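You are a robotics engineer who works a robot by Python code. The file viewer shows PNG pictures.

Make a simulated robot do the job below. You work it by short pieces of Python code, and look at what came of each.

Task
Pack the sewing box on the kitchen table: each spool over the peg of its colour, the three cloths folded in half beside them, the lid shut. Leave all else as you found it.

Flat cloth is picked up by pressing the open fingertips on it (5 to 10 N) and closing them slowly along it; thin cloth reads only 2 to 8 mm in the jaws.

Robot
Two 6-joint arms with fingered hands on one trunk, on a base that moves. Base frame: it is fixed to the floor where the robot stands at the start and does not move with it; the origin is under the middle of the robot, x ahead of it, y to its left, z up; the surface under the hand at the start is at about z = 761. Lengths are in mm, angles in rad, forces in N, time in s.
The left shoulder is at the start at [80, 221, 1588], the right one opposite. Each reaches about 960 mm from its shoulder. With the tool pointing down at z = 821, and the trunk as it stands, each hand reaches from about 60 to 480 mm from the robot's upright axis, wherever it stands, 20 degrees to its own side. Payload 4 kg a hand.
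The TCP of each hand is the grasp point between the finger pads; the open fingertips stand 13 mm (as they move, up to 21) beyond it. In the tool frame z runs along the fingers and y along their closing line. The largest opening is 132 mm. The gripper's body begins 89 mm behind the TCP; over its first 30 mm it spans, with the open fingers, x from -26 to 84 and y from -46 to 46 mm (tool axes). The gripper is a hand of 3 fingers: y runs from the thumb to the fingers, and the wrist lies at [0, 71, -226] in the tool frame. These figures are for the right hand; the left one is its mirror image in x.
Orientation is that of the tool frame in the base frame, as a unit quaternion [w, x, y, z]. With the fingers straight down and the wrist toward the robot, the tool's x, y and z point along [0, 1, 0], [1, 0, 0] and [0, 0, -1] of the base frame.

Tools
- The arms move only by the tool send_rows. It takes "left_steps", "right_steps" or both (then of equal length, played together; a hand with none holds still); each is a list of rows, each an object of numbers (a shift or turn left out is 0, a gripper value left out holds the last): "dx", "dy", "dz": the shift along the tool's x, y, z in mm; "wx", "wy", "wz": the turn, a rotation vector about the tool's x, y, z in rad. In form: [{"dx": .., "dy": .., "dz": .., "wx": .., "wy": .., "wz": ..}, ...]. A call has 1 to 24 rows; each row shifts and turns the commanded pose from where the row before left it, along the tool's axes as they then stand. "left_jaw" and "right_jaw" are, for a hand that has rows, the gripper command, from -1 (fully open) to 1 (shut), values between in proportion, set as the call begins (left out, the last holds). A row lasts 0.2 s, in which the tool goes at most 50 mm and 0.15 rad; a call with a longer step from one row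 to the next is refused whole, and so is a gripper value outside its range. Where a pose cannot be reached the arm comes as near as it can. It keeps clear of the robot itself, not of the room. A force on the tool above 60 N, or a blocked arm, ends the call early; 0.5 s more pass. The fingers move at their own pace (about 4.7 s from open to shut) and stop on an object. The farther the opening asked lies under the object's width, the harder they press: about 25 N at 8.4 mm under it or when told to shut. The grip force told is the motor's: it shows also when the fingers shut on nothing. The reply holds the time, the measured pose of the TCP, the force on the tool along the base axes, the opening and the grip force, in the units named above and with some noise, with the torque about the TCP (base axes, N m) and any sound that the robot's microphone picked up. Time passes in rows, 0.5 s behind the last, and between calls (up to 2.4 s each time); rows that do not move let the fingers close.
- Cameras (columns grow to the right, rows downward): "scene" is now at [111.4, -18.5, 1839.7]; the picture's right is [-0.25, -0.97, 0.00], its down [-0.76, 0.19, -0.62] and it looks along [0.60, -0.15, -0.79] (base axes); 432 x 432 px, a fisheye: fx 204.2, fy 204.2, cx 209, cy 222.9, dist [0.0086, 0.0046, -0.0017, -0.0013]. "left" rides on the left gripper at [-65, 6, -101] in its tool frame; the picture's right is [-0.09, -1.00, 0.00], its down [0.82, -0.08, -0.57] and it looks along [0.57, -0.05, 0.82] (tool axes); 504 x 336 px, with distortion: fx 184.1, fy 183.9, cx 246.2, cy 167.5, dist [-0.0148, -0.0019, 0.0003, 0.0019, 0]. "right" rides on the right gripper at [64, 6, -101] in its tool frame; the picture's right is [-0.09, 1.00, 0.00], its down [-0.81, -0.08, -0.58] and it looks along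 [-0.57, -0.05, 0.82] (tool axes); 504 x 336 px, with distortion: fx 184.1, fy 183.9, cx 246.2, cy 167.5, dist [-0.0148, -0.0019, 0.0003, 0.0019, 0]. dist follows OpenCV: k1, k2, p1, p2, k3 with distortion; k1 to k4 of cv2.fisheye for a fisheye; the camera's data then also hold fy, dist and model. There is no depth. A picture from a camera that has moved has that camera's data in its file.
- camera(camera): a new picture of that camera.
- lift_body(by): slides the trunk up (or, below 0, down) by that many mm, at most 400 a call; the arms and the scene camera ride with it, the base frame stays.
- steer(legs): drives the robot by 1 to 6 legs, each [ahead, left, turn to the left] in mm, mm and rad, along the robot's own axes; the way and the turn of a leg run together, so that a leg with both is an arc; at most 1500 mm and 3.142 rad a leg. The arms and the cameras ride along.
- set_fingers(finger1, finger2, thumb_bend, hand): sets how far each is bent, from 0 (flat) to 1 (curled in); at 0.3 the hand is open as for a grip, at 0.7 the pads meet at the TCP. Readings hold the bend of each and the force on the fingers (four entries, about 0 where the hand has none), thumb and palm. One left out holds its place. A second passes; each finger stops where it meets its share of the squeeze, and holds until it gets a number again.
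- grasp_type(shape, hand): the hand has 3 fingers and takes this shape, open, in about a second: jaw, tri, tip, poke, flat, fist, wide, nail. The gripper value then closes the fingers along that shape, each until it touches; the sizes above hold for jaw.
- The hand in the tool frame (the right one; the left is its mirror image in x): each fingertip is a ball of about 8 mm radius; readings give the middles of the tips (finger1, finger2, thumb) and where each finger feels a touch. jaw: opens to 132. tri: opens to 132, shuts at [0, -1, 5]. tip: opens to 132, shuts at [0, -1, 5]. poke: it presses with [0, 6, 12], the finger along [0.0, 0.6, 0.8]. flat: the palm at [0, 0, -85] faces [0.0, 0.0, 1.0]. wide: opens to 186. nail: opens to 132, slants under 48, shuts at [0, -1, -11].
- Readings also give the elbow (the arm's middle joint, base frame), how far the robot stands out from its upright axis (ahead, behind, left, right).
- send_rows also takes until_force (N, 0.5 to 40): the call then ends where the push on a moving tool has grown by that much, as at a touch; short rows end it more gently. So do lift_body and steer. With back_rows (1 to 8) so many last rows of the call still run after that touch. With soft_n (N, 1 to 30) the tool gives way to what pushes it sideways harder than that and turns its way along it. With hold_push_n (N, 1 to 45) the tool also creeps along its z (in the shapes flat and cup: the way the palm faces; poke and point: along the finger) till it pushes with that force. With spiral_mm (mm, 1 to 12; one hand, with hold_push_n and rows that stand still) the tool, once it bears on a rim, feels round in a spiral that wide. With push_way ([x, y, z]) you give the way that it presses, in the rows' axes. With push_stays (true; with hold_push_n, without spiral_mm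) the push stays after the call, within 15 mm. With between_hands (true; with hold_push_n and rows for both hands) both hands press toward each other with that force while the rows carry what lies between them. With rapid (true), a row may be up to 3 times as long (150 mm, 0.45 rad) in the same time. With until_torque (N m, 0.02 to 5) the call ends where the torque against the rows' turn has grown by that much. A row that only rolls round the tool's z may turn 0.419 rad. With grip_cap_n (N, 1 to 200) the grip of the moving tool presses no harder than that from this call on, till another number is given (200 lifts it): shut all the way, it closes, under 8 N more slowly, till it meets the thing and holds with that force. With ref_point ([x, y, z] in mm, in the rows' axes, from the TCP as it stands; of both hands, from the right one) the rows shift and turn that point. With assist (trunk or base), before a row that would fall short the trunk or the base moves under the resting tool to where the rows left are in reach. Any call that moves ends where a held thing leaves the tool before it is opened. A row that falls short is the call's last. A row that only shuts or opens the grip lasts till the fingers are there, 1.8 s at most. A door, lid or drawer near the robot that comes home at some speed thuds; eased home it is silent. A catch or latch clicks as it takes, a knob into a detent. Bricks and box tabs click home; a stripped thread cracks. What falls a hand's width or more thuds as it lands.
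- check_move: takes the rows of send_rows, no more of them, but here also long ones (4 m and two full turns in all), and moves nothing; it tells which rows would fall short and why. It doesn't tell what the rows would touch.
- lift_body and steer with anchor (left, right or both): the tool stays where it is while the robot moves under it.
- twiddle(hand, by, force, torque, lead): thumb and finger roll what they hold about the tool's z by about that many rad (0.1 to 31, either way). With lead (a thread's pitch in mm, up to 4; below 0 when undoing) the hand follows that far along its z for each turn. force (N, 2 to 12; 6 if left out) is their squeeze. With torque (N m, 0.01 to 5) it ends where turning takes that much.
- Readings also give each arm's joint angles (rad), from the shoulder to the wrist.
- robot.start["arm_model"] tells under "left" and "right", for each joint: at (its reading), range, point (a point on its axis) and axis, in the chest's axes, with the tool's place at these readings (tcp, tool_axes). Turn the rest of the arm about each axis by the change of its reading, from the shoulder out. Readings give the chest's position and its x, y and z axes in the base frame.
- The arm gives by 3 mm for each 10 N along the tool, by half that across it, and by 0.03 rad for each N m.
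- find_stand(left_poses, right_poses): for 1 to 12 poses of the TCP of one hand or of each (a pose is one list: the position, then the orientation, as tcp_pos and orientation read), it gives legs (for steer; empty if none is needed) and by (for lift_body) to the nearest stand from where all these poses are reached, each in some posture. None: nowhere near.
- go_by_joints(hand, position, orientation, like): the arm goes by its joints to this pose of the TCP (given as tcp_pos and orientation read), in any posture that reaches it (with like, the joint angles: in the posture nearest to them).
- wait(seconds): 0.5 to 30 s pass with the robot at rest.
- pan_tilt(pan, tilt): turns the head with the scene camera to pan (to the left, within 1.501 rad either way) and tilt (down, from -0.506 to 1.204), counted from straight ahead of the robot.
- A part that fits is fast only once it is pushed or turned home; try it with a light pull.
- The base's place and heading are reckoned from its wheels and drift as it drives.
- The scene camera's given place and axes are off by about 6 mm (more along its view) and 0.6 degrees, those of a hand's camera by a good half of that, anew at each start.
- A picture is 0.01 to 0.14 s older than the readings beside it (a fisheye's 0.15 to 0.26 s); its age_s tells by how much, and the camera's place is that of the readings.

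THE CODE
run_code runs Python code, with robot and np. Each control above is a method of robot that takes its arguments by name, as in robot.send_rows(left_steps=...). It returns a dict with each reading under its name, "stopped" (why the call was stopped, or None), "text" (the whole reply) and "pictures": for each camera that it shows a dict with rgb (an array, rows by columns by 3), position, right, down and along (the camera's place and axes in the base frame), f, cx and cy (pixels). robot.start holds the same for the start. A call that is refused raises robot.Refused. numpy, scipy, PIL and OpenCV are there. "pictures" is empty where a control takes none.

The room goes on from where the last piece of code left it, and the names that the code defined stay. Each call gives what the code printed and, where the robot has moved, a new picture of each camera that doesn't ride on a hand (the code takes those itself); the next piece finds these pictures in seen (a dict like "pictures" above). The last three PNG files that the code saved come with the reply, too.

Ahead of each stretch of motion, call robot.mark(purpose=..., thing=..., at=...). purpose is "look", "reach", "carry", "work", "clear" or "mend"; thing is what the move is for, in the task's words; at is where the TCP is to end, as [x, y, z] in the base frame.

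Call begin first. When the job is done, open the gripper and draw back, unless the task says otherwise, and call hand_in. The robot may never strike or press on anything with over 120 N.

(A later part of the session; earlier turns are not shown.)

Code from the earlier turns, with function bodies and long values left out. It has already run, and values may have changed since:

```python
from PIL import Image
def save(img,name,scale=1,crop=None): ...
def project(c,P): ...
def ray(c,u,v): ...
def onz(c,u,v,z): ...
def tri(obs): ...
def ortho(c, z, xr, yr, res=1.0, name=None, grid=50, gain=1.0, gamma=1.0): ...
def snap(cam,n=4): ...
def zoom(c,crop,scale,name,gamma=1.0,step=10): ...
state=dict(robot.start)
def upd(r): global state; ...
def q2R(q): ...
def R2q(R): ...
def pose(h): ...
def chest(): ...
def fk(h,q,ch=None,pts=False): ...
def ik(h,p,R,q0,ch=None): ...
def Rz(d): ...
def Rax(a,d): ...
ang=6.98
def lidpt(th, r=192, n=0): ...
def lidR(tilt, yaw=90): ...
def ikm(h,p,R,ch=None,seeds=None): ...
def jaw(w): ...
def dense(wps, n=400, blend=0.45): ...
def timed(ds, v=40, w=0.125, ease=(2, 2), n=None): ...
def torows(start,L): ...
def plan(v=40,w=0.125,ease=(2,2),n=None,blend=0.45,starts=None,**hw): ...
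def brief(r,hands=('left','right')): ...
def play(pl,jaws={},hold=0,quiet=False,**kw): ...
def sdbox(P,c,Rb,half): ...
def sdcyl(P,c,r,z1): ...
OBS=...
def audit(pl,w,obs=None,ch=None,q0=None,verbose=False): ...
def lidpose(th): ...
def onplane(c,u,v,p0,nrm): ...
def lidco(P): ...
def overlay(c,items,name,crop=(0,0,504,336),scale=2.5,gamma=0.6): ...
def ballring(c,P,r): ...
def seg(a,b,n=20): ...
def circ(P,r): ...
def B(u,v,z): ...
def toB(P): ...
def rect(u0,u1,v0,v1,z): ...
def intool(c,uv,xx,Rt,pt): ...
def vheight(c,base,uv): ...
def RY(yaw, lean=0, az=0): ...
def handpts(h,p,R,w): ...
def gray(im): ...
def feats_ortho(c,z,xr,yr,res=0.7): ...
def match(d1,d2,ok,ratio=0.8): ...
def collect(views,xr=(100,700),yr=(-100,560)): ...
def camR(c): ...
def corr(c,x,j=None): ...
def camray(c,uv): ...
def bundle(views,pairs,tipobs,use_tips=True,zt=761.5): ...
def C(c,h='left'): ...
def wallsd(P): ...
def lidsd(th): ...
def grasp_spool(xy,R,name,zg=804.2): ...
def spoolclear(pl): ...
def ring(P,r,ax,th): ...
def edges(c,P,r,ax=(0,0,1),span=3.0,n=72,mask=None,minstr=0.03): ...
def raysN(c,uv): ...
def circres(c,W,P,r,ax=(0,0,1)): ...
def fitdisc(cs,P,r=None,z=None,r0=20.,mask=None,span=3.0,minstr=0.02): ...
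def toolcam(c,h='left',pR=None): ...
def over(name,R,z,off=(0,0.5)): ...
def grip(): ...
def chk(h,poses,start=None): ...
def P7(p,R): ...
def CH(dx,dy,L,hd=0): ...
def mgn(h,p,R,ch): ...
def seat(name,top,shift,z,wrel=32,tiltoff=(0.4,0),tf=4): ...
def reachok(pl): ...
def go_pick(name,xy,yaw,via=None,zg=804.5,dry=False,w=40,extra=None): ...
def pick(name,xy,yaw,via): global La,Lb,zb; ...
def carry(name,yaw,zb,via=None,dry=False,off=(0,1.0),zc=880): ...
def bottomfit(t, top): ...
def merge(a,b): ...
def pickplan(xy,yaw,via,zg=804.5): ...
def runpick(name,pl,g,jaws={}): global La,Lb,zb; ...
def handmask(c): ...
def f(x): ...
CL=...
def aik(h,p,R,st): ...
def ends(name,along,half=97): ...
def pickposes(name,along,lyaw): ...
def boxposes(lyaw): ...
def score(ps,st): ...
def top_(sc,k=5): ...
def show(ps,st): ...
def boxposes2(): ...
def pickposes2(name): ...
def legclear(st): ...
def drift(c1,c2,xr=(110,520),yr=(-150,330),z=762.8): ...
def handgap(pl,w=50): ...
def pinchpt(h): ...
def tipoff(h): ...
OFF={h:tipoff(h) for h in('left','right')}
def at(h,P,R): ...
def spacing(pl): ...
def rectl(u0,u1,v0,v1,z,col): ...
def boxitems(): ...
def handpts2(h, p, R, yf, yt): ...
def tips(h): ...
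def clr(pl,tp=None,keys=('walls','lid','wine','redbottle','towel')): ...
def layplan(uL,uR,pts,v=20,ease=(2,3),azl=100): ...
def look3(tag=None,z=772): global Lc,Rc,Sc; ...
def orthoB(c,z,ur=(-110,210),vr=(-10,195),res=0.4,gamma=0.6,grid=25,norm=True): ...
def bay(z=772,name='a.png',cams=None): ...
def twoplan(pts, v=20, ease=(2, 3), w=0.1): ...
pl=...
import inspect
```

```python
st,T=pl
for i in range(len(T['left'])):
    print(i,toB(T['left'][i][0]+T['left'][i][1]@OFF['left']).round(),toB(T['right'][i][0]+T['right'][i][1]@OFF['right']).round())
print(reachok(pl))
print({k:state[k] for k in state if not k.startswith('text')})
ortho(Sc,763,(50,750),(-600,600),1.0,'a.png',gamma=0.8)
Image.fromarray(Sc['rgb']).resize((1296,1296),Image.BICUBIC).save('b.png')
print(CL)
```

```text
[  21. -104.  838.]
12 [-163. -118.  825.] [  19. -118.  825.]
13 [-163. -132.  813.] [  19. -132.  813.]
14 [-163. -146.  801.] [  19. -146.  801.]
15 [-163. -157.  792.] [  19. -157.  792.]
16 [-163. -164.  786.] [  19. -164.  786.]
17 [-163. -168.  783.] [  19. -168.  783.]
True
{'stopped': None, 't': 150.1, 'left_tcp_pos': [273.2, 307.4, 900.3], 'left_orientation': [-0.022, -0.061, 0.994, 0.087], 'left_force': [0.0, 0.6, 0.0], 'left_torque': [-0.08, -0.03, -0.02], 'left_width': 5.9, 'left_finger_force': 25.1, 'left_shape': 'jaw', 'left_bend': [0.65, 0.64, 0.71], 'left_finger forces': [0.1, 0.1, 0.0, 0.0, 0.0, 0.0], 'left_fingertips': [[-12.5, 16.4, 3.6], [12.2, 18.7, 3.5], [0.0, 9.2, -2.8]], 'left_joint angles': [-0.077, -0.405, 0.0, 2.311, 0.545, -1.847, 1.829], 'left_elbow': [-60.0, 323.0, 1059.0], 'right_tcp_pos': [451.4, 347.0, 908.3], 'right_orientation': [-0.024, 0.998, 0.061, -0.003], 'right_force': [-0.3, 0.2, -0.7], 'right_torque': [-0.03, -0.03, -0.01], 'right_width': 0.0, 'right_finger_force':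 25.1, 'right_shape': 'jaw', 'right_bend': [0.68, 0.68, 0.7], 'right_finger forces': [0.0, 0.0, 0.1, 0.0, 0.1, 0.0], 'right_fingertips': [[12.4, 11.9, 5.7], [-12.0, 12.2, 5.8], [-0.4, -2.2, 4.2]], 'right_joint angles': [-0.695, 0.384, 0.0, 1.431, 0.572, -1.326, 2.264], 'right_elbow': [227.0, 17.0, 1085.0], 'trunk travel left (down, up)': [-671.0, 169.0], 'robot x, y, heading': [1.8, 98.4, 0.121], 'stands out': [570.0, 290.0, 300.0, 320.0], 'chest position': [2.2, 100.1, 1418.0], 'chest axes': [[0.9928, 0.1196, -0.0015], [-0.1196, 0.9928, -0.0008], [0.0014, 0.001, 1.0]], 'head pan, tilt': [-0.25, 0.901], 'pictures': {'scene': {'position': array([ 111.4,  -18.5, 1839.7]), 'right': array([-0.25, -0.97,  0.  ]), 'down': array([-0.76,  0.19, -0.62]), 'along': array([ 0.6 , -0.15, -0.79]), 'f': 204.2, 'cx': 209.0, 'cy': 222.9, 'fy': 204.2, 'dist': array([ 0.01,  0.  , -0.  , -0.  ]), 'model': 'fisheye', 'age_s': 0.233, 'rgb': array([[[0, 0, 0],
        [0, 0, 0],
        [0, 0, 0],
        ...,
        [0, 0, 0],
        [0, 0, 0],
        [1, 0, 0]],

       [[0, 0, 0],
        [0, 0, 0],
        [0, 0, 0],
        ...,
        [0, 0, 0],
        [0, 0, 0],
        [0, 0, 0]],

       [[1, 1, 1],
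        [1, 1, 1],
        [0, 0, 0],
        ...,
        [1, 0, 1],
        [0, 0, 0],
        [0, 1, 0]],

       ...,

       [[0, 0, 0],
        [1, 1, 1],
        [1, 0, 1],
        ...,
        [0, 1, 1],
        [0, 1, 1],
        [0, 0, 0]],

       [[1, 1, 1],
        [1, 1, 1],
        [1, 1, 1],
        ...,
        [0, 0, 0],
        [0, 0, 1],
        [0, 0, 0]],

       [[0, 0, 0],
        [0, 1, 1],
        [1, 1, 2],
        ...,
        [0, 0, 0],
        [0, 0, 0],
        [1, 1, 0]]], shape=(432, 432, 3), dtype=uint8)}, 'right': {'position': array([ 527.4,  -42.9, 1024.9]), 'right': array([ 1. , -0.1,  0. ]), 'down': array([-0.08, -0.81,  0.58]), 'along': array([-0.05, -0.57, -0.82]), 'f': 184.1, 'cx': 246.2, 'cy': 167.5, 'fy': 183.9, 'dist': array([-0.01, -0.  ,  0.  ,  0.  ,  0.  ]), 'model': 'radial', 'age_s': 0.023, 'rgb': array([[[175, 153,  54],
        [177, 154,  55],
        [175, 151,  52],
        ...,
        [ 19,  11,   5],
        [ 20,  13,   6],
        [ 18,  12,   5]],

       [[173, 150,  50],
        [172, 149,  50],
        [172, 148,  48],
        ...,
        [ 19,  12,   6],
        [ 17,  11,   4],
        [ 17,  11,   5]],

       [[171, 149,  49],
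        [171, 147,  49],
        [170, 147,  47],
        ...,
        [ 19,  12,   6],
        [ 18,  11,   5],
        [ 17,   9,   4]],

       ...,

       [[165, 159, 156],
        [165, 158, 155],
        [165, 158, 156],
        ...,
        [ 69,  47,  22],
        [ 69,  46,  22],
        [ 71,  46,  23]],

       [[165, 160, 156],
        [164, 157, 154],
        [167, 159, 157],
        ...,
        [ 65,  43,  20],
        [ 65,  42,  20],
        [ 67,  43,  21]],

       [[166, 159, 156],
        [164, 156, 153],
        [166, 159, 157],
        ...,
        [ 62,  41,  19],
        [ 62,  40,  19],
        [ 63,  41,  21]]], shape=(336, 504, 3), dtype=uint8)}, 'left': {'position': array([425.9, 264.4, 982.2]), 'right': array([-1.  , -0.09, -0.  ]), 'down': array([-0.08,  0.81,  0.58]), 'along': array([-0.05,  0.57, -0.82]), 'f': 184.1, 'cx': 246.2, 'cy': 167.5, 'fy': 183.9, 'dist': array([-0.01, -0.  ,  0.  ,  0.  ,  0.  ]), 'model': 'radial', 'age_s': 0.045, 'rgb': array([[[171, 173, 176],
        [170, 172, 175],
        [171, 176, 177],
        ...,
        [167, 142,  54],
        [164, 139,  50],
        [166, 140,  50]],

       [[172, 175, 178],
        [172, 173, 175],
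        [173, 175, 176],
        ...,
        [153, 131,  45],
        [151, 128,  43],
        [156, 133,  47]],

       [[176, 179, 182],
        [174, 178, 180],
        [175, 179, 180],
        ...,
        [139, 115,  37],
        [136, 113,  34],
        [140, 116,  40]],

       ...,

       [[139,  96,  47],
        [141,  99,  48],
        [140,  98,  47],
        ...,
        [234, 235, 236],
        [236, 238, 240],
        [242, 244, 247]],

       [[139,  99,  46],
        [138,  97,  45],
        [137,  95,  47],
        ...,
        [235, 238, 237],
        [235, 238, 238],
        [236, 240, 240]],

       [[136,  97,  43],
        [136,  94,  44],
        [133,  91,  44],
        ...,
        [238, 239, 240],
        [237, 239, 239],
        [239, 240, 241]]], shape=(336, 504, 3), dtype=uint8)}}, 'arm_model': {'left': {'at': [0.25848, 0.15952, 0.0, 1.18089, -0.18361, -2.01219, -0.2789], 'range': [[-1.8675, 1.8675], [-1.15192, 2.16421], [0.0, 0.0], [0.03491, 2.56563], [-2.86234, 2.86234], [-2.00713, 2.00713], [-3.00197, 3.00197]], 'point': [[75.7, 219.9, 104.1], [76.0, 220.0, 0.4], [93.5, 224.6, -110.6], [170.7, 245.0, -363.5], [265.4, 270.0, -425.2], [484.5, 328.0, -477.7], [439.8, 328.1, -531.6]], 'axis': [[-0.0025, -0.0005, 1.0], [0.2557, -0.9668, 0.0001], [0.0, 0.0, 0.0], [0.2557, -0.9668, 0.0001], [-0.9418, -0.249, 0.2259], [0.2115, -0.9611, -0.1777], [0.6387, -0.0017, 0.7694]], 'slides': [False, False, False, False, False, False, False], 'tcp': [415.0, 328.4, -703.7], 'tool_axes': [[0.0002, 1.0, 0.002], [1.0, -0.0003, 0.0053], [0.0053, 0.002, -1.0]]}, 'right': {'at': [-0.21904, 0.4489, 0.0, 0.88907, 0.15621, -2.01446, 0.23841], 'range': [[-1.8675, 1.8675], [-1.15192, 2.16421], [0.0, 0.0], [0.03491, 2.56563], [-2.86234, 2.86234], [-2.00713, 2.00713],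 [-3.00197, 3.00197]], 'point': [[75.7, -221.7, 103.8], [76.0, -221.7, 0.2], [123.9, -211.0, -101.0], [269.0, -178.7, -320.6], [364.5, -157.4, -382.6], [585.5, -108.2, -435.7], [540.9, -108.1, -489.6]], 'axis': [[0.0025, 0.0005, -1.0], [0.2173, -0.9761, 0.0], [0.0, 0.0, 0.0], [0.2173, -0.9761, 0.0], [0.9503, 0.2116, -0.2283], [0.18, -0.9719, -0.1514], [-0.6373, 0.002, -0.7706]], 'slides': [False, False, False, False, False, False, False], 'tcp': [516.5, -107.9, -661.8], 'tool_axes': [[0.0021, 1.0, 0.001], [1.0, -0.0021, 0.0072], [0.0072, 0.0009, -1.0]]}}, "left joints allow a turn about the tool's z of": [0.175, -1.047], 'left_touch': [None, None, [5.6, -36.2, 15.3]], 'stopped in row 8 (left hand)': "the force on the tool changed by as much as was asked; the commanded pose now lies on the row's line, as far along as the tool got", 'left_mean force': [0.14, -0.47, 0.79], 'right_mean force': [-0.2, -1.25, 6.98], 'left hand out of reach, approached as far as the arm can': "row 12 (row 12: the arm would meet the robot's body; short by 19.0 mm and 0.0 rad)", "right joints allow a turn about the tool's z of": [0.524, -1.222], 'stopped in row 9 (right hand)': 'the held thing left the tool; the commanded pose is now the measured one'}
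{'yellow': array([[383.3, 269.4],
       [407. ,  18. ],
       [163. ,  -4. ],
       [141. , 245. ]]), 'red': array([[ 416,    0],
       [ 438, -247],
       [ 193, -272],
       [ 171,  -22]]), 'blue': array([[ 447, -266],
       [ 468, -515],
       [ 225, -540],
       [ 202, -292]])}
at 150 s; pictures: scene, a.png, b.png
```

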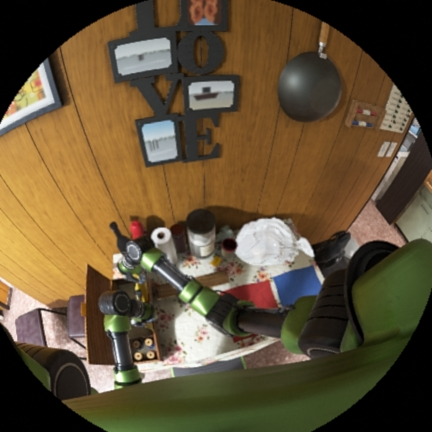

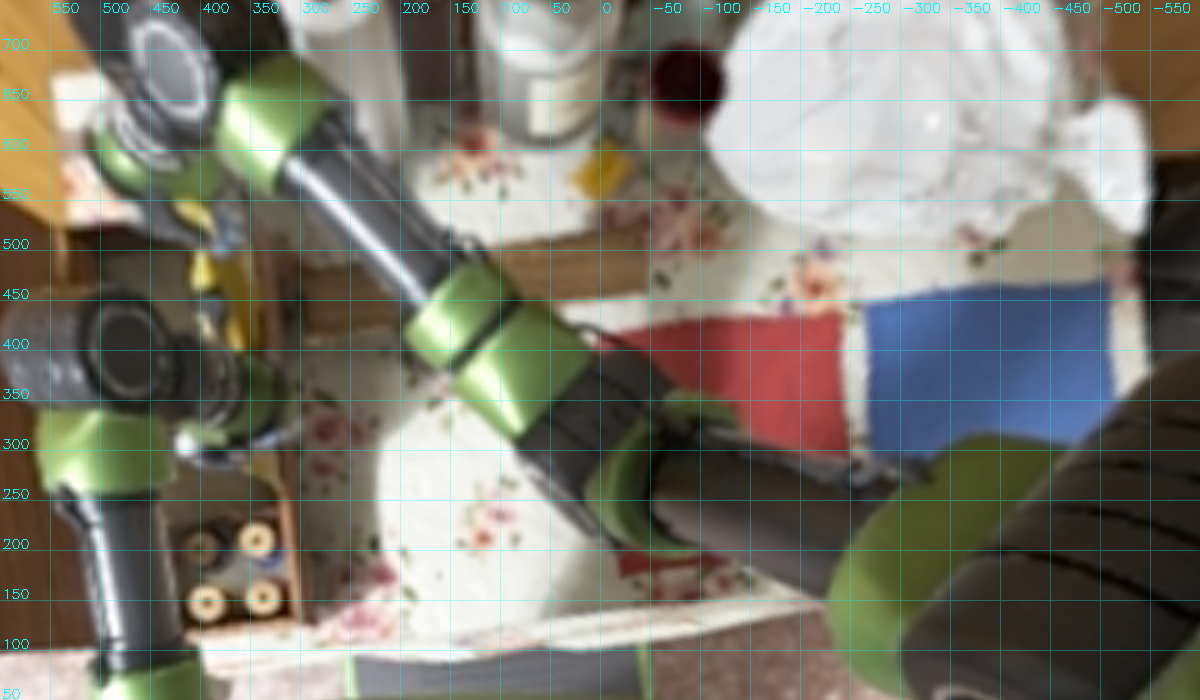

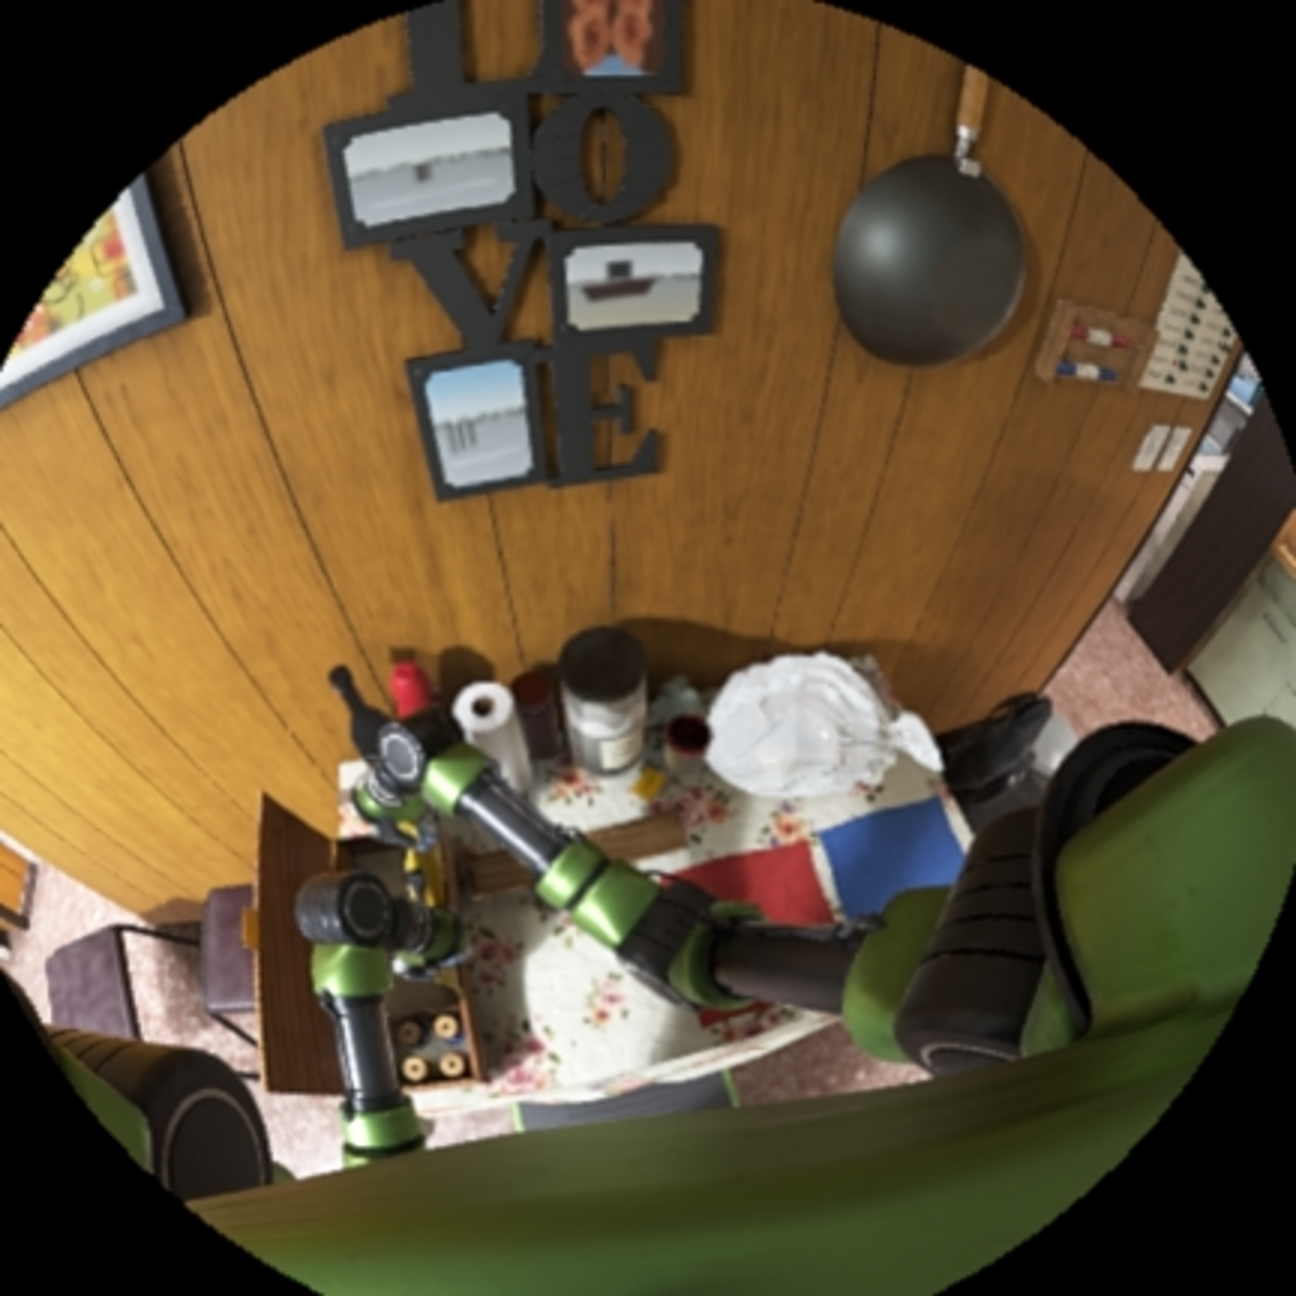

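```python
robot.mark(purpose='mend',thing='yellow cloth',at=[float(x) for x in pl[1]['left'][-1][0]])
r=play(pl)
look3()
ortho(Sc,763,(100,480),(-50,350),0.5,'c.png',gamma=0.8)
```

```text
t 155.1 stopped: None
  left p [182.9, 103.7, 784.1] F [-0.4, -0.4, 1.3] T [0.1, -0.05, 0.02] w 5.9 grip 25.1 ff [0.0, 0.0, 0.0, 0.0, 0.1, 0.1] q [-1.033, -0.492, 0.0, 2.0, 0.419, -0.923, 2.45]
  right p [359.7, 144.5, 787.4] F [-0.1, 0.0, 0.3] T [0.0, 0.0, 0.01] w 0.0 grip 24.8 ff [0.0, 0.0, 0.0, 0.0, 0.0, 0.0] q [-0.492, -0.161, 0.0, 1.759, 0.637, -1.285, 1.974]
  TEXT: ["left joints allow a turn about the tool's z of: [1.571, -0.175]", "right joints allow a turn about the tool's z of: [0.698, -1.222]"]
  err left [ 1.26 -0.78  0.85] [ 0.01 -0.23  0.13]
  err right [-0.39 -0.08 -0.62] [0.22 0.13 0.13]
at 155 s; pictures: scene, a.png, b.png, c.png
```

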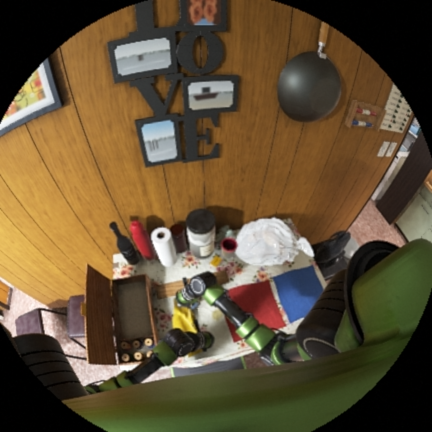

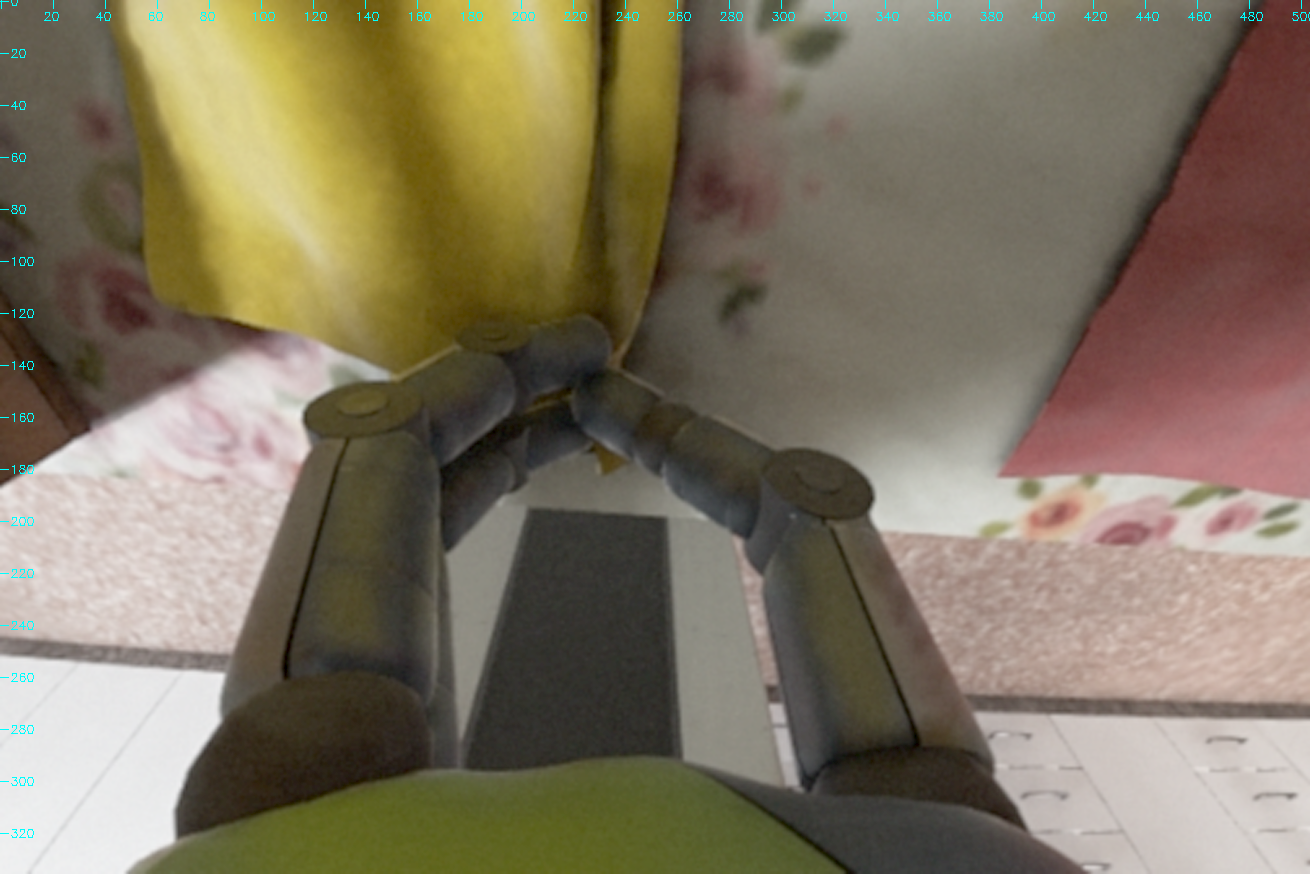

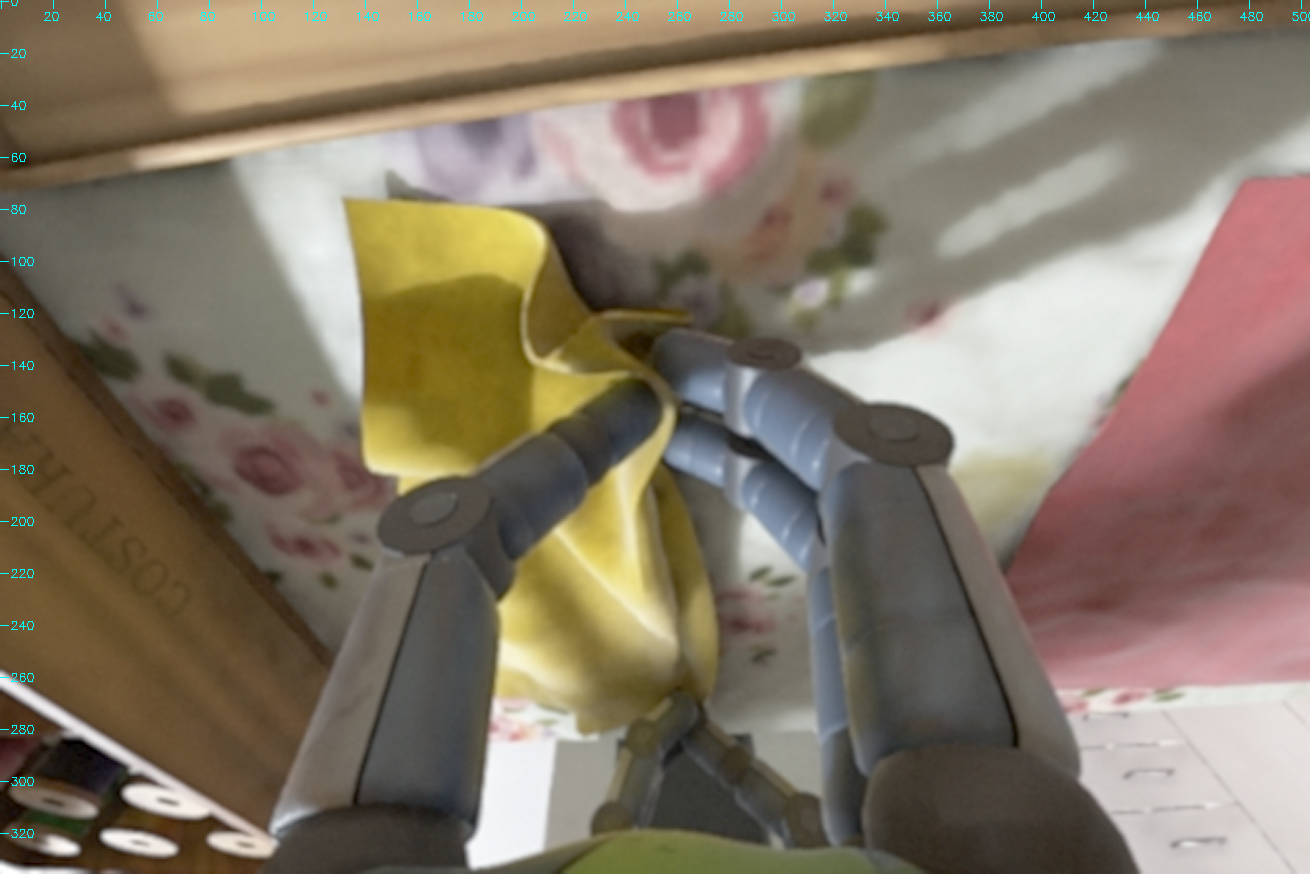

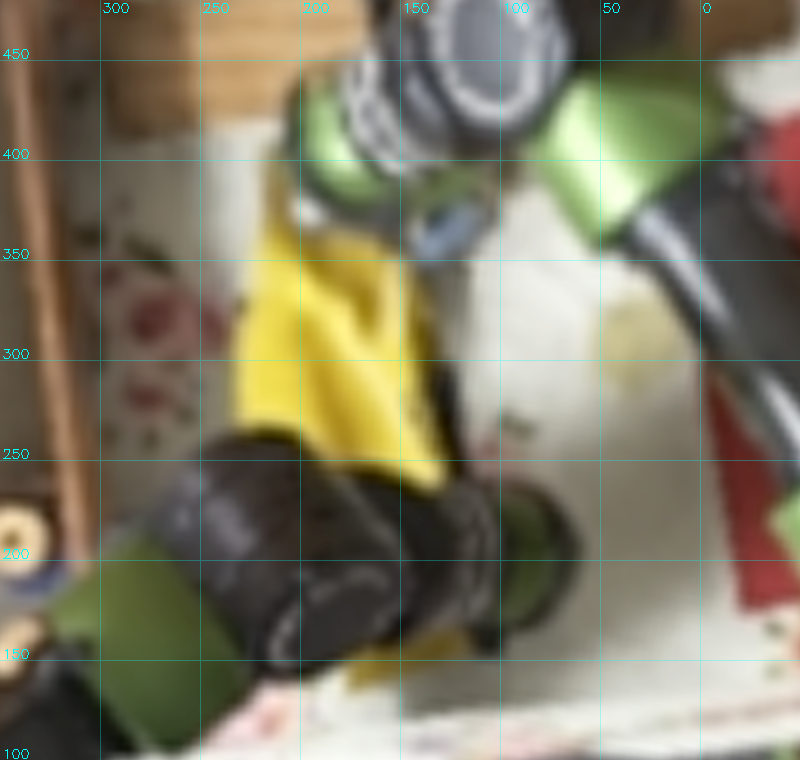

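```python
print(OBS.keys())
a,b,d=ends('red','x',100);print(a,b,d)
for dy in (100,50,0):
  for h,p,yw in (('left',a,d+90),('right',b,d-90)):
    for z in (776,890):
        print(dy,h,z,aik(h,np.r_[p,z],RY(yw),(0,dy,7,170)))
```

```text
dict_keys(['table', 'spools', 'wine', 'redbottle', 'towel', 'jar', 'bag', 'lid', 'walls'])
[ 204.96 -144.8 ] [ 404.04 -125.7 ] 5.478955913501541
100 left 776 (np.float64(0.19078028251064927), array([ 99.27, 134.91]), np.float64(-1.3450782208451975))
100 left 890 (np.float64(0.11784136051948346), array([ 99.81, 132.56]), np.float64(-1.3450782208451975))
100 right 776 (np.float64(0.20627046522255288), array([  56.72, -211.39]), np.float64(-0.3991866096685975))
100 right 890 (np.float64(-0.05102470709110696), array([  62.12, -213.67]), np.float64(-0.3991866096685975))
50 left 776 (np.float64(0.23984901760709088), array([ 90.34, 181.87]), np.float64(-1.3004678001792842))
50 left 890 (np.float64(0.15759425244547387), array([ 91.73, 176.87]), np.float64(-1.3004678001792842))
50 right 776 (np.float64(0.30566219509653614), array([  45.99, -212.73]), np.float64(-0.24197600832079533))
50 right 890 (np.float64(0.050721879513503154), array([  51.45, -214.08]), np.float64(-0.24197600832079533))
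0 left 776 (np.float64(0.3071486765279454), array([ 77.8 , 226.02]), np.float64(-1.243614874650737))
0 left 890 (np.float64(0.21135562916570105), array([ 79.74, 220.29]), np.float64(-1.243614874650737))
0 right 776 (np.float64(0.4097073764600081), array([  43.21, -218.14]), np.float64(-0.07863574097386997))
0 right 890 (np.float64(0.15465012254187194), array([  48.76, -218.58]), np.float64(-0.07863574097386997))
at 155 s; pictures: none, as the robot has not moved
```

```python
pL,RL=pose('left');pR,RR=pose('right')
pl=plan(left=[(pL+[0,0,8],RL),(np.array([192,70,870.]),RY(95.5))],right=[(pR+[0,0,8],RR),(np.array([372,100,870.]),RY(-84.5))],v=22,ease=(2,2))
st,T=pl
# hold two rows at the start while the fingers open
T={h:[st[h]]*3+T[h] for h in T};pl=(st,T)
print(reachok(pl),len(T['left']))
robot.mark(purpose='clear',thing='yellow cloth',at=[192,70,870])
r=play(pl,jaws={'left':jaw(38),'right':jaw(38)})
look3()
Image.fromarray(np.hstack([ortho(c,765,(100,430),(60,290),0.5,gamma=0.7,grid=25) for c in (Lc,Rc,Sc)])).save('c.png')
```

```text
True 10
t 158.3 stopped: None
  left p [192.1, 70.5, 870.3] F [-0.2, -0.2, -0.3] T [0.02, -0.03, 0.01] w 38.1 grip 0.0 ff [0.0, 0.0, 0.0, 0.1, 0.1, 0.1] q [-1.073, -0.41, 0.0, 2.199, 0.356, -1.175, 2.594]
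  right p [372.0, 100.3, 869.2] F [-0.2, 0.1, -0.8] T [0.0, -0.02, 0.0] w 38.4 grip 0.1 ff [0.0, 0.1, 0.0, 0.0, 0.0, 0.0] q [-0.358, -0.194, 0.0, 2.028, 0.639, -1.534, 2.026]
  TEXT: ["left joints allow a turn about the tool's z of: [1.222, -0.175]", "right joints allow a turn about the tool's z of: [0.873, -0.698]"]
  err left [0.1 0.5 0.3] [-0.47  0.21  0.34]
  err right [ 0.   0.3 -0.8] [ 0.13 -0.22  0.  ]
at 158 s; pictures: scene, a.png, b.png, c.png
```

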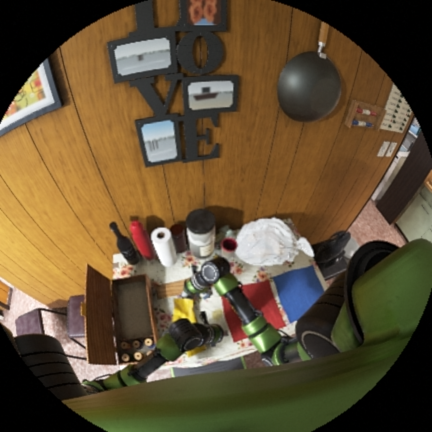

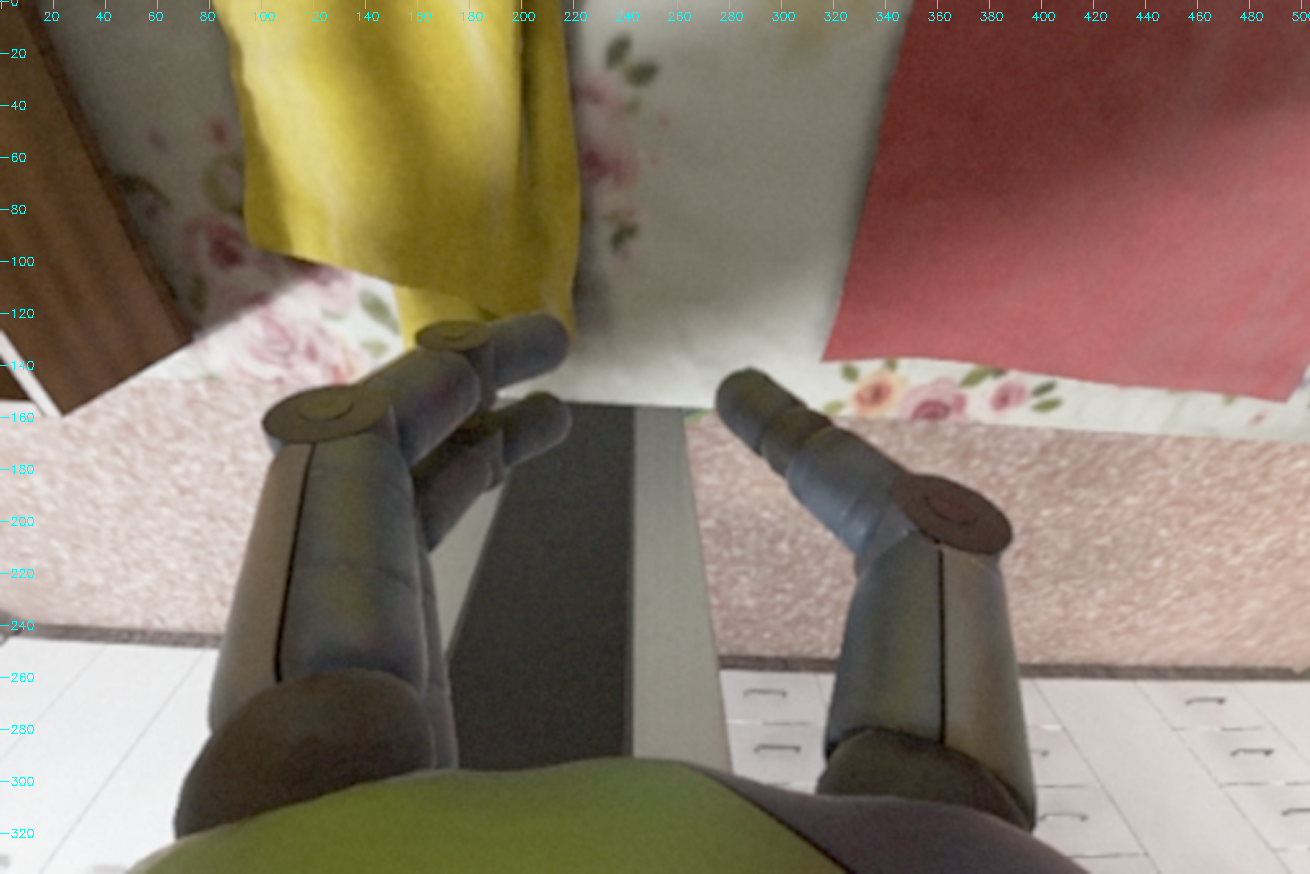

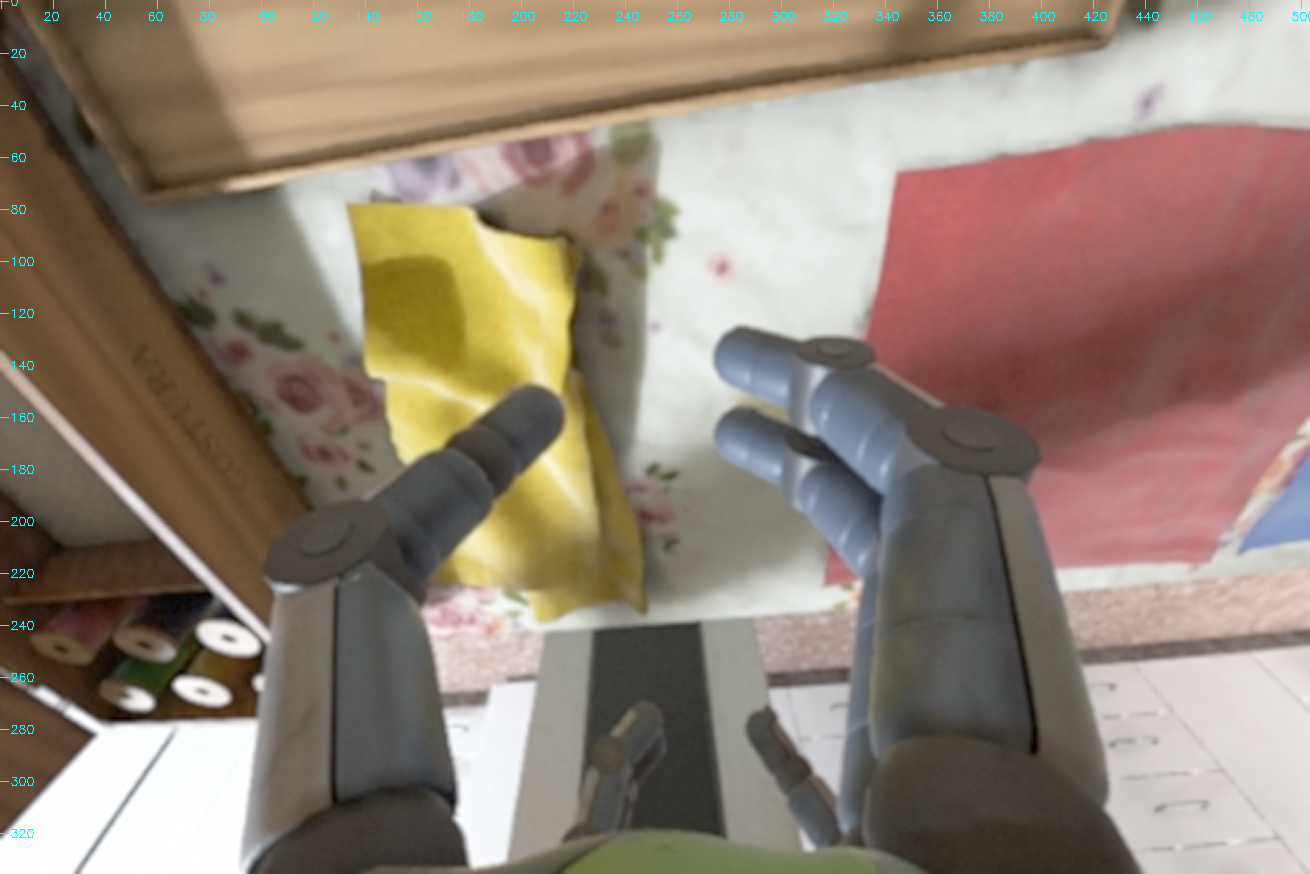

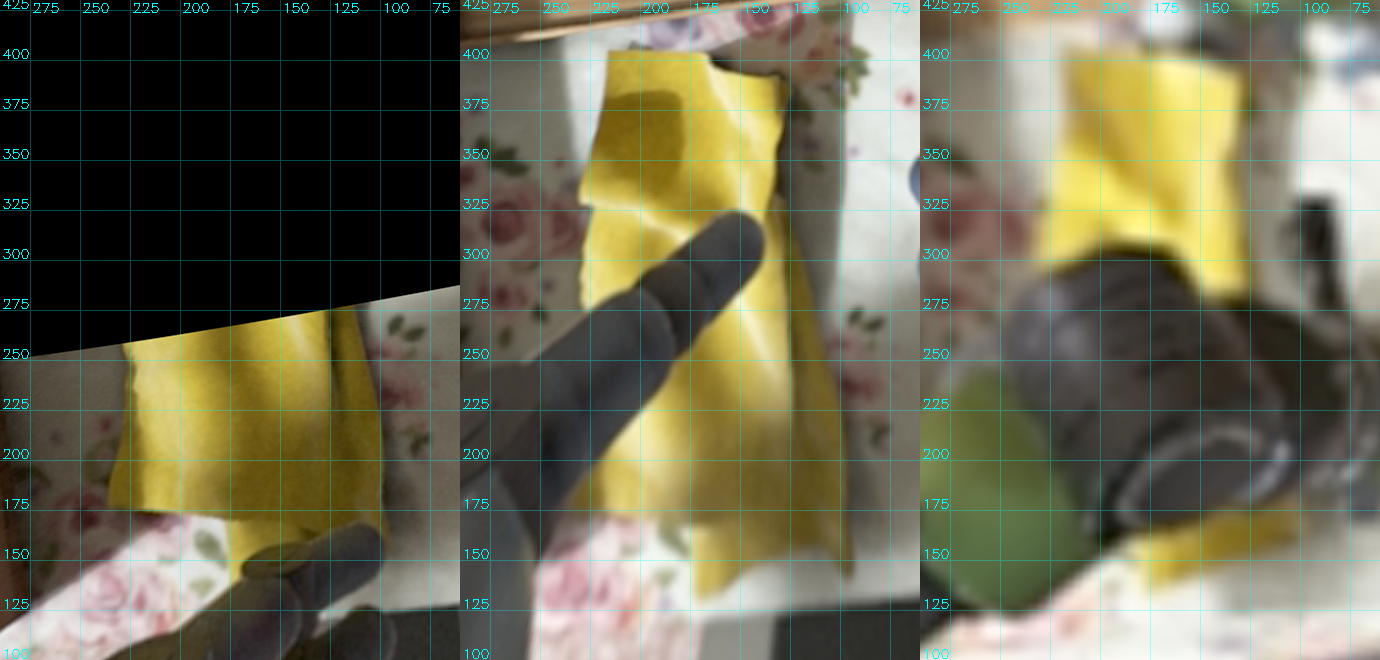

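```python
Ly,Ry,Sy=Lc,Rc,Sc
a,b,d=ends('red','x',100)
pl=plan(left=[(np.array([197,-90,868.]),RY(d+90)),(np.r_[a,838],RY(d+90))],right=[(np.array([396,-62,862.]),RY(d-90)),(np.r_[b,838],RY(d-90))],v=38,ease=(2,3))
print(reachok(pl),handgap(pl,38));clr(pl,None,keys=('walls','bag','jar','towel'))
_=audit(pl,38)
```

```text
left hand would fall short: row 5, 6, 7, 8, 9 (row 5: the arm would meet the other arm; short by 29.0 mm and 0.0 rad; the last pose is in reach with the trunk moved by 150.0 mm; with assist the robot looks for a place from which the rows are in reach)
left fingertips at the last pose, as now bent (base frame): [[214.0, -117.0, 832.0], [190.0, -119.0, 832.0], [207.0, -173.0, 832.0]]
right fingertips at the last pose, as now bent (base frame): [[417.0, -151.0, 834.0], [394.0, -154.0, 834.0], [400.0, -98.0, 835.0]]
False [63, 65, 69, 73, 77, 79, 80, 80, 80]
left clear [186, 208, 242, 227, 212, 200, 192, 187, 185]
right clear [150, 143, 126, 94, 65, 46, 43, 32, 26]
left rows 9 margin 0.15 err 0.0 dq 0.11 end q [-1.34  0.12  0.    1.6   0.19 -1.04  2.85] {}
right rows 9 margin 0.07 err 0.0 dq 0.12 end q [ 0.39 -0.17  0.    1.91  0.7  -1.94  1.4 ] {'bag': (26, 8, 22)}
at 158 s; pictures: scene
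```

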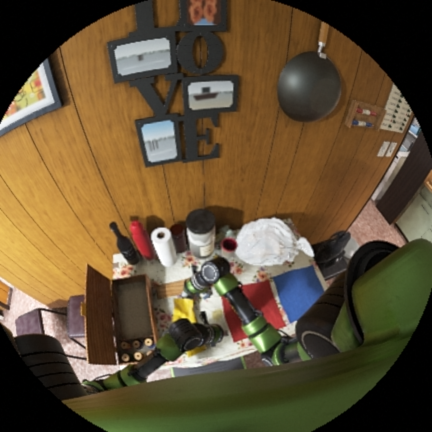

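```python
a,b,d=ends('red','y',100);print(a,b,d)
d0=d+90
pl=plan(left=[(np.array([270,0,866.]),RY(d0+30)),(np.r_[a,838],RY(d0))],right=[(np.array([365,-150,866.]),RY(d0-150)),(np.r_[b,838],RY(d0-179.9))],v=42,w=0.14,ease=(2,3))
print(reachok(pl),handgap(pl,38));clr(pl,None,keys=('walls','bag','jar','towel'))
_=audit(pl,38)
def pair(c,th,s,z,ll=0,al=0,lr=0,ar=0):
    # centre c, direction th (deg) from the left pinch to the right one, spacing s
    e=np.array([np.cos(np.radians(th)),np.sin(np.radians(th))])
    return (np.r_[np.array(c[:2])-e*s/2,z],RY(th+90,ll,al)),(np.r_[np.array(c[:2])+e*s/2,z],RY(th-90,lr,ar))
def chk(seq):
    st={h:pose(h) for h in ('left','right')}
    r=robot.check_move(left_steps=torows(st['left'],[s[0] for s in seq]),right_steps=torows(st['right'],[s[1] for s in seq]))
    print('\n'.join(l for l in r['text'].split('\n') if 'fingertips' not in l))
c0=(a+b)/2;c1=B(46,-45,0)[:2]
seq=[(pl[1]['left'][i],pl[1]['right'][i]) for i in (4,8,-1)]+[pair(c0,d,200,776),pair(c0,d,190,890)]
for t in np.linspace(0,1,9)[1:]: seq.append(pair(c0+(c1-c0)*t,d+(ang-d)*t,190,893))
chk(seq)
for s in seq[3:]: print([round(float(aik(h,*q,(0,100,7,170))[0]),2) for h,q in zip(('left','right'),s)])
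```

```text
[295.68 -35.64] [ 313.32 -234.86] -84.94072691736264
left hand would fall short: row 13 (row 13: joint 5 at its end (1 is at the shoulder); short by 6.0 mm and 0.07 rad; the last pose is in reach with the trunk moved by 100.0 mm; with assist the robot looks for a place from which the rows are in reach)
right hand would fall short: row 7, 8, 9, 10, 11, 12, 13, 14 (row 7: the arm would meet the robot's body; short by 4.0 mm and 0.017 rad; the last pose is in reach with the trunk moved by 150.0 mm; with assist the robot looks for a place from which the rows are in reach)
left fingertips at the last pose, as now bent (base frame): [[323.0, -46.0, 832.0], [321.0, -22.0, 832.0], [267.0, -39.0, 833.0]]
right fingertips at the last pose, as now bent (base frame): [[286.0, -249.0, 834.0], [284.0, -225.0, 834.0], [340.0, -232.0, 835.0]]
False [57, 49, 39, 33, 31, 33, 38, 45, 53, 60, 66, 72, 77, 80]
left clear [178, 183, 193, 203, 214, 204, 192, 181, 173, 166, 162, 154, 147, 143]
right clear [151, 149, 143, 123, 94, 74, 71, 71, 60, 67, 80, 91, 99, 103]
left rows 14 margin 0.00 err 9.3 dq 0.14 end q [-0.97  0.24  0.    1.43  0.62 -2.01  1.13] {}
right rows 14 margin 0.36 err 0.0 dq 0.12 end q [ 0.87 -0.52  0.    2.17  0.54 -1.2   2.22] {}
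left hand would fall short: row 3, 4, 5, 6, 7, 8 (row 3: joint 5 at its end (1 is at the shoulder); short by 9.0 mm and 0.105 rad; another posture of the arm reaches the last pose; with assist the robot looks for a place from which the rows are in reach)
right hand would fall short: row 2, 3, 4 (row 2: the arm would meet the robot's body; short by 64.0 mm and 0.297 rad; another posture of the arm reaches the last pose; with assist the robot looks for a place from which the rows are in reach)
[0.12, -0.3]
[-0.15, -0.4]
[-0.11, -0.33]
[-0.05, 0.09]
[0.01, 0.44]
[0.08, 0.51]
[0.15, 0.54]
[0.21, 0.6]
[0.27, 0.59]
[0.31, 0.59]
at 158 s; pictures: scene
```

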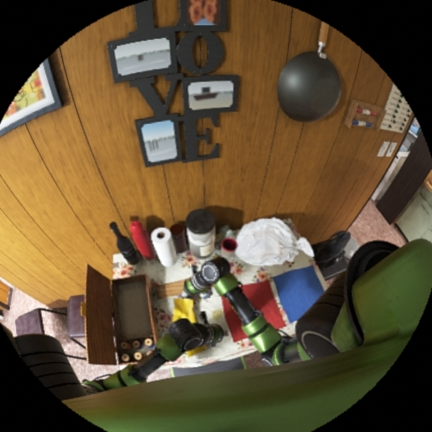

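```python
def armpts(h,p,R,st):
    dx,dy,hd,L=st;s=1 if h=='left' else -1;H=Rz(hd);O=np.array([dx,dy,0.])
    W=p+R@np.array([0,71,-226.]);S=np.array([79.5,s*221,1587.8-L]);w=H.T@(W-O)-S
    az=np.arctan2(w[1],w[0]);r=np.hypot(w[0],w[1]);D=min(np.hypot(r,w[2]),720);a,b=376.8,344.1
    al=np.arccos(np.clip((a*a+D*D-b*b)/(2*a*D),-1,1));up=np.arctan2(r,-w[2])-al
    E=O+H@(S+[a*np.sin(up)*np.cos(az),a*np.sin(up)*np.sin(az),-a*np.cos(up)]);S=O+H@S
    P=[S+(E-S)*t for t in np.linspace(.4,1,4)]+[E+(W-E)*t for t in np.linspace(.12,1,8)]
    rr=[60]*4+[58,55,50,42,40,42,48,58]
    sx=1 if h=='right' else -1
    for q,r_ in (((0,26,-172),42),((0,0,-135),40),((sx*66,0,-105),19),((0,0,-100),40)): P.append(p+R@np.array(q,float));rr.append(r_)
    return np.array(P),np.array(rr,float)
def armgap(l,r,st):
    P,a=armpts('left',*l,st);Q,b=armpts('right',*r,st)
    return (np.linalg.norm(P[:,None]-Q[None],axis=2)-a[:,None]-b[None]).min()
S0=(0,100,7,170)
a,b,d=ends('red','x',100)
for y in (100,50,0,-50,-90,-145): print(y,round(armgap((np.array([197,y,860.]),RY(95)),(np.array([396,y+22,860.]),RY(-85)),S0)))
def variants(name):
    out={}
    a,b,d=ends(name,'x',100);out['X']=[((np.r_[a,z],RY(d+90)),(np.r_[b,z],RY(d-90))) for z in (776,880)]
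    a,b,d=ends(name,'y',100);out['Y1']=[((np.r_[a,z],RY(d+90)),(np.r_[b,z],RY(d-90))) for z in (776,880)]
    return out
import itertools
for name in ('red','blue'):
  for k,seq in variants(name).items():
    res=[]
    for dx,dy,hd,L in itertools.product((-150,-100,-50,0),range(-400,101,50),(7,-10,-25),(170,100,30)):
        st=(dx,dy,hd,L)
        m=min(min(aik('left',*l,st)[0],aik('right',*r,st)[0]) for l,r in seq)
        if m<0.04: continue
        g=min(armgap(l,r,st) for l,r in seq)
        if g<5: continue
        res.append((round(np.hypot(dx,dy-100)+abs(hd-7)*4+abs(L-170)*.7),st,round(float(m),2),round(g)))
    res.sort();print(name,k,len(res));[print('  ',x) for x in res[:10]]
```

```text
100 74
50 49
0 22
-50 -5
-90 -31
-145 -61
red X 151
   (149, (0, 0, 7, 100), 0.28, 13)
   (150, (0, -50, 7, 170), 0.28, 18)
   (158, (-50, -50, 7, 170), 0.26, 12)
   (161, (-50, 0, 7, 100), 0.33, 11)
   (180, (-100, -50, 7, 170), 0.26, 11)
   (190, (-100, 0, 7, 100), 0.33, 12)
   (198, (0, 0, 7, 30), 0.26, 32)
   (199, (0, -50, 7, 100), 0.36, 43)
   (200, (0, -100, 7, 170), 0.37, 45)
   (206, (-50, -100, 7, 170), 0.34, 37)
red Y1 16
   (166, (0, 100, -10, 30), 0.21, 75)
   (177, (0, 100, -25, 100), 0.04, 75)
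   (210, (-50, 0, 7, 30), 0.07, 75)
   (216, (-50, 100, -10, 30), 0.12, 75)
   (216, (0, 50, -10, 30), 0.15, 75)
   (226, (0, 100, -25, 30), 0.21, 75)
   (237, (-50, 50, -10, 30), 0.11, 75)
   (266, (0, 0, -10, 30), 0.06, 75)
   (276, (-50, 100, -25, 30), 0.16, 75)
   (276, (0, 50, -25, 30), 0.16, 75)
blue X 82
   (413, (-100, -250, 7, 100), 0.32, 6)
   (427, (-150, -300, 7, 170), 0.27, 9)
   (430, (-150, -250, 7, 100), 0.36, 13)
   (448, (0, -250, 7, 30), 0.26, 19)
   (449, (-150, -250, -10, 170), 0.3, 6)
   (449, (0, -300, 7, 100), 0.38, 28)
   (450, (0, -350, 7, 170), 0.31, 29)
   (452, (-50, -300, 7, 100), 0.38, 25)
   (452, (-50, -250, 7, 30), 0.29, 20)
   (453, (-50, -350, 7, 170), 0.3, 24)
blue Y1 30
   (168, (0, 0, -10, 170), 0.12, 75)
   (178, (0, 50, -25, 170), 0.15, 75)
   (199, (-50, 50, -25, 170), 0.07, 75)
   (228, (0, 0, -25, 170), 0.06, 75)
   (240, (-50, 0, -25, 170), 0.04, 75)
   (269, (-100, 0, -25, 170), 0.04, 75)
   (277, (0, 0, -25, 100), 0.15, 75)
   (317, (0, -100, -10, 100), 0.11, 75)
   (323, (-50, -100, -10, 100), 0.1, 75)
   (327, (0, -50, -25, 100), 0.15, 75)
at 158 s; pictures: none, as the robot has not moved
```

```python
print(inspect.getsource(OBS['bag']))
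R0=C(robot.start['pictures']['right'],'right') if robot.start['pictures']['right']['position'][0]>520 else None
S00=robot.start['pictures']['scene']
ims=[]
for z in (763,820,880):
    ims.append(np.hstack([ortho(c,z,(380,750),(-420,20),1.0,gamma=1.2) for c in (R0,S00,Sy)]))
Image.fromarray(np.vstack(ims)).save('a.png')
zoom(R0,(0,0,504,336),2.6,'b.png',1.0,20)
```

```text
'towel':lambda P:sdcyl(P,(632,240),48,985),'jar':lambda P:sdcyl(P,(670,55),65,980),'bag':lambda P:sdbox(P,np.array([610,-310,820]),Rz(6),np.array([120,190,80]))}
at 158 s; pictures: a.png, b.png
```

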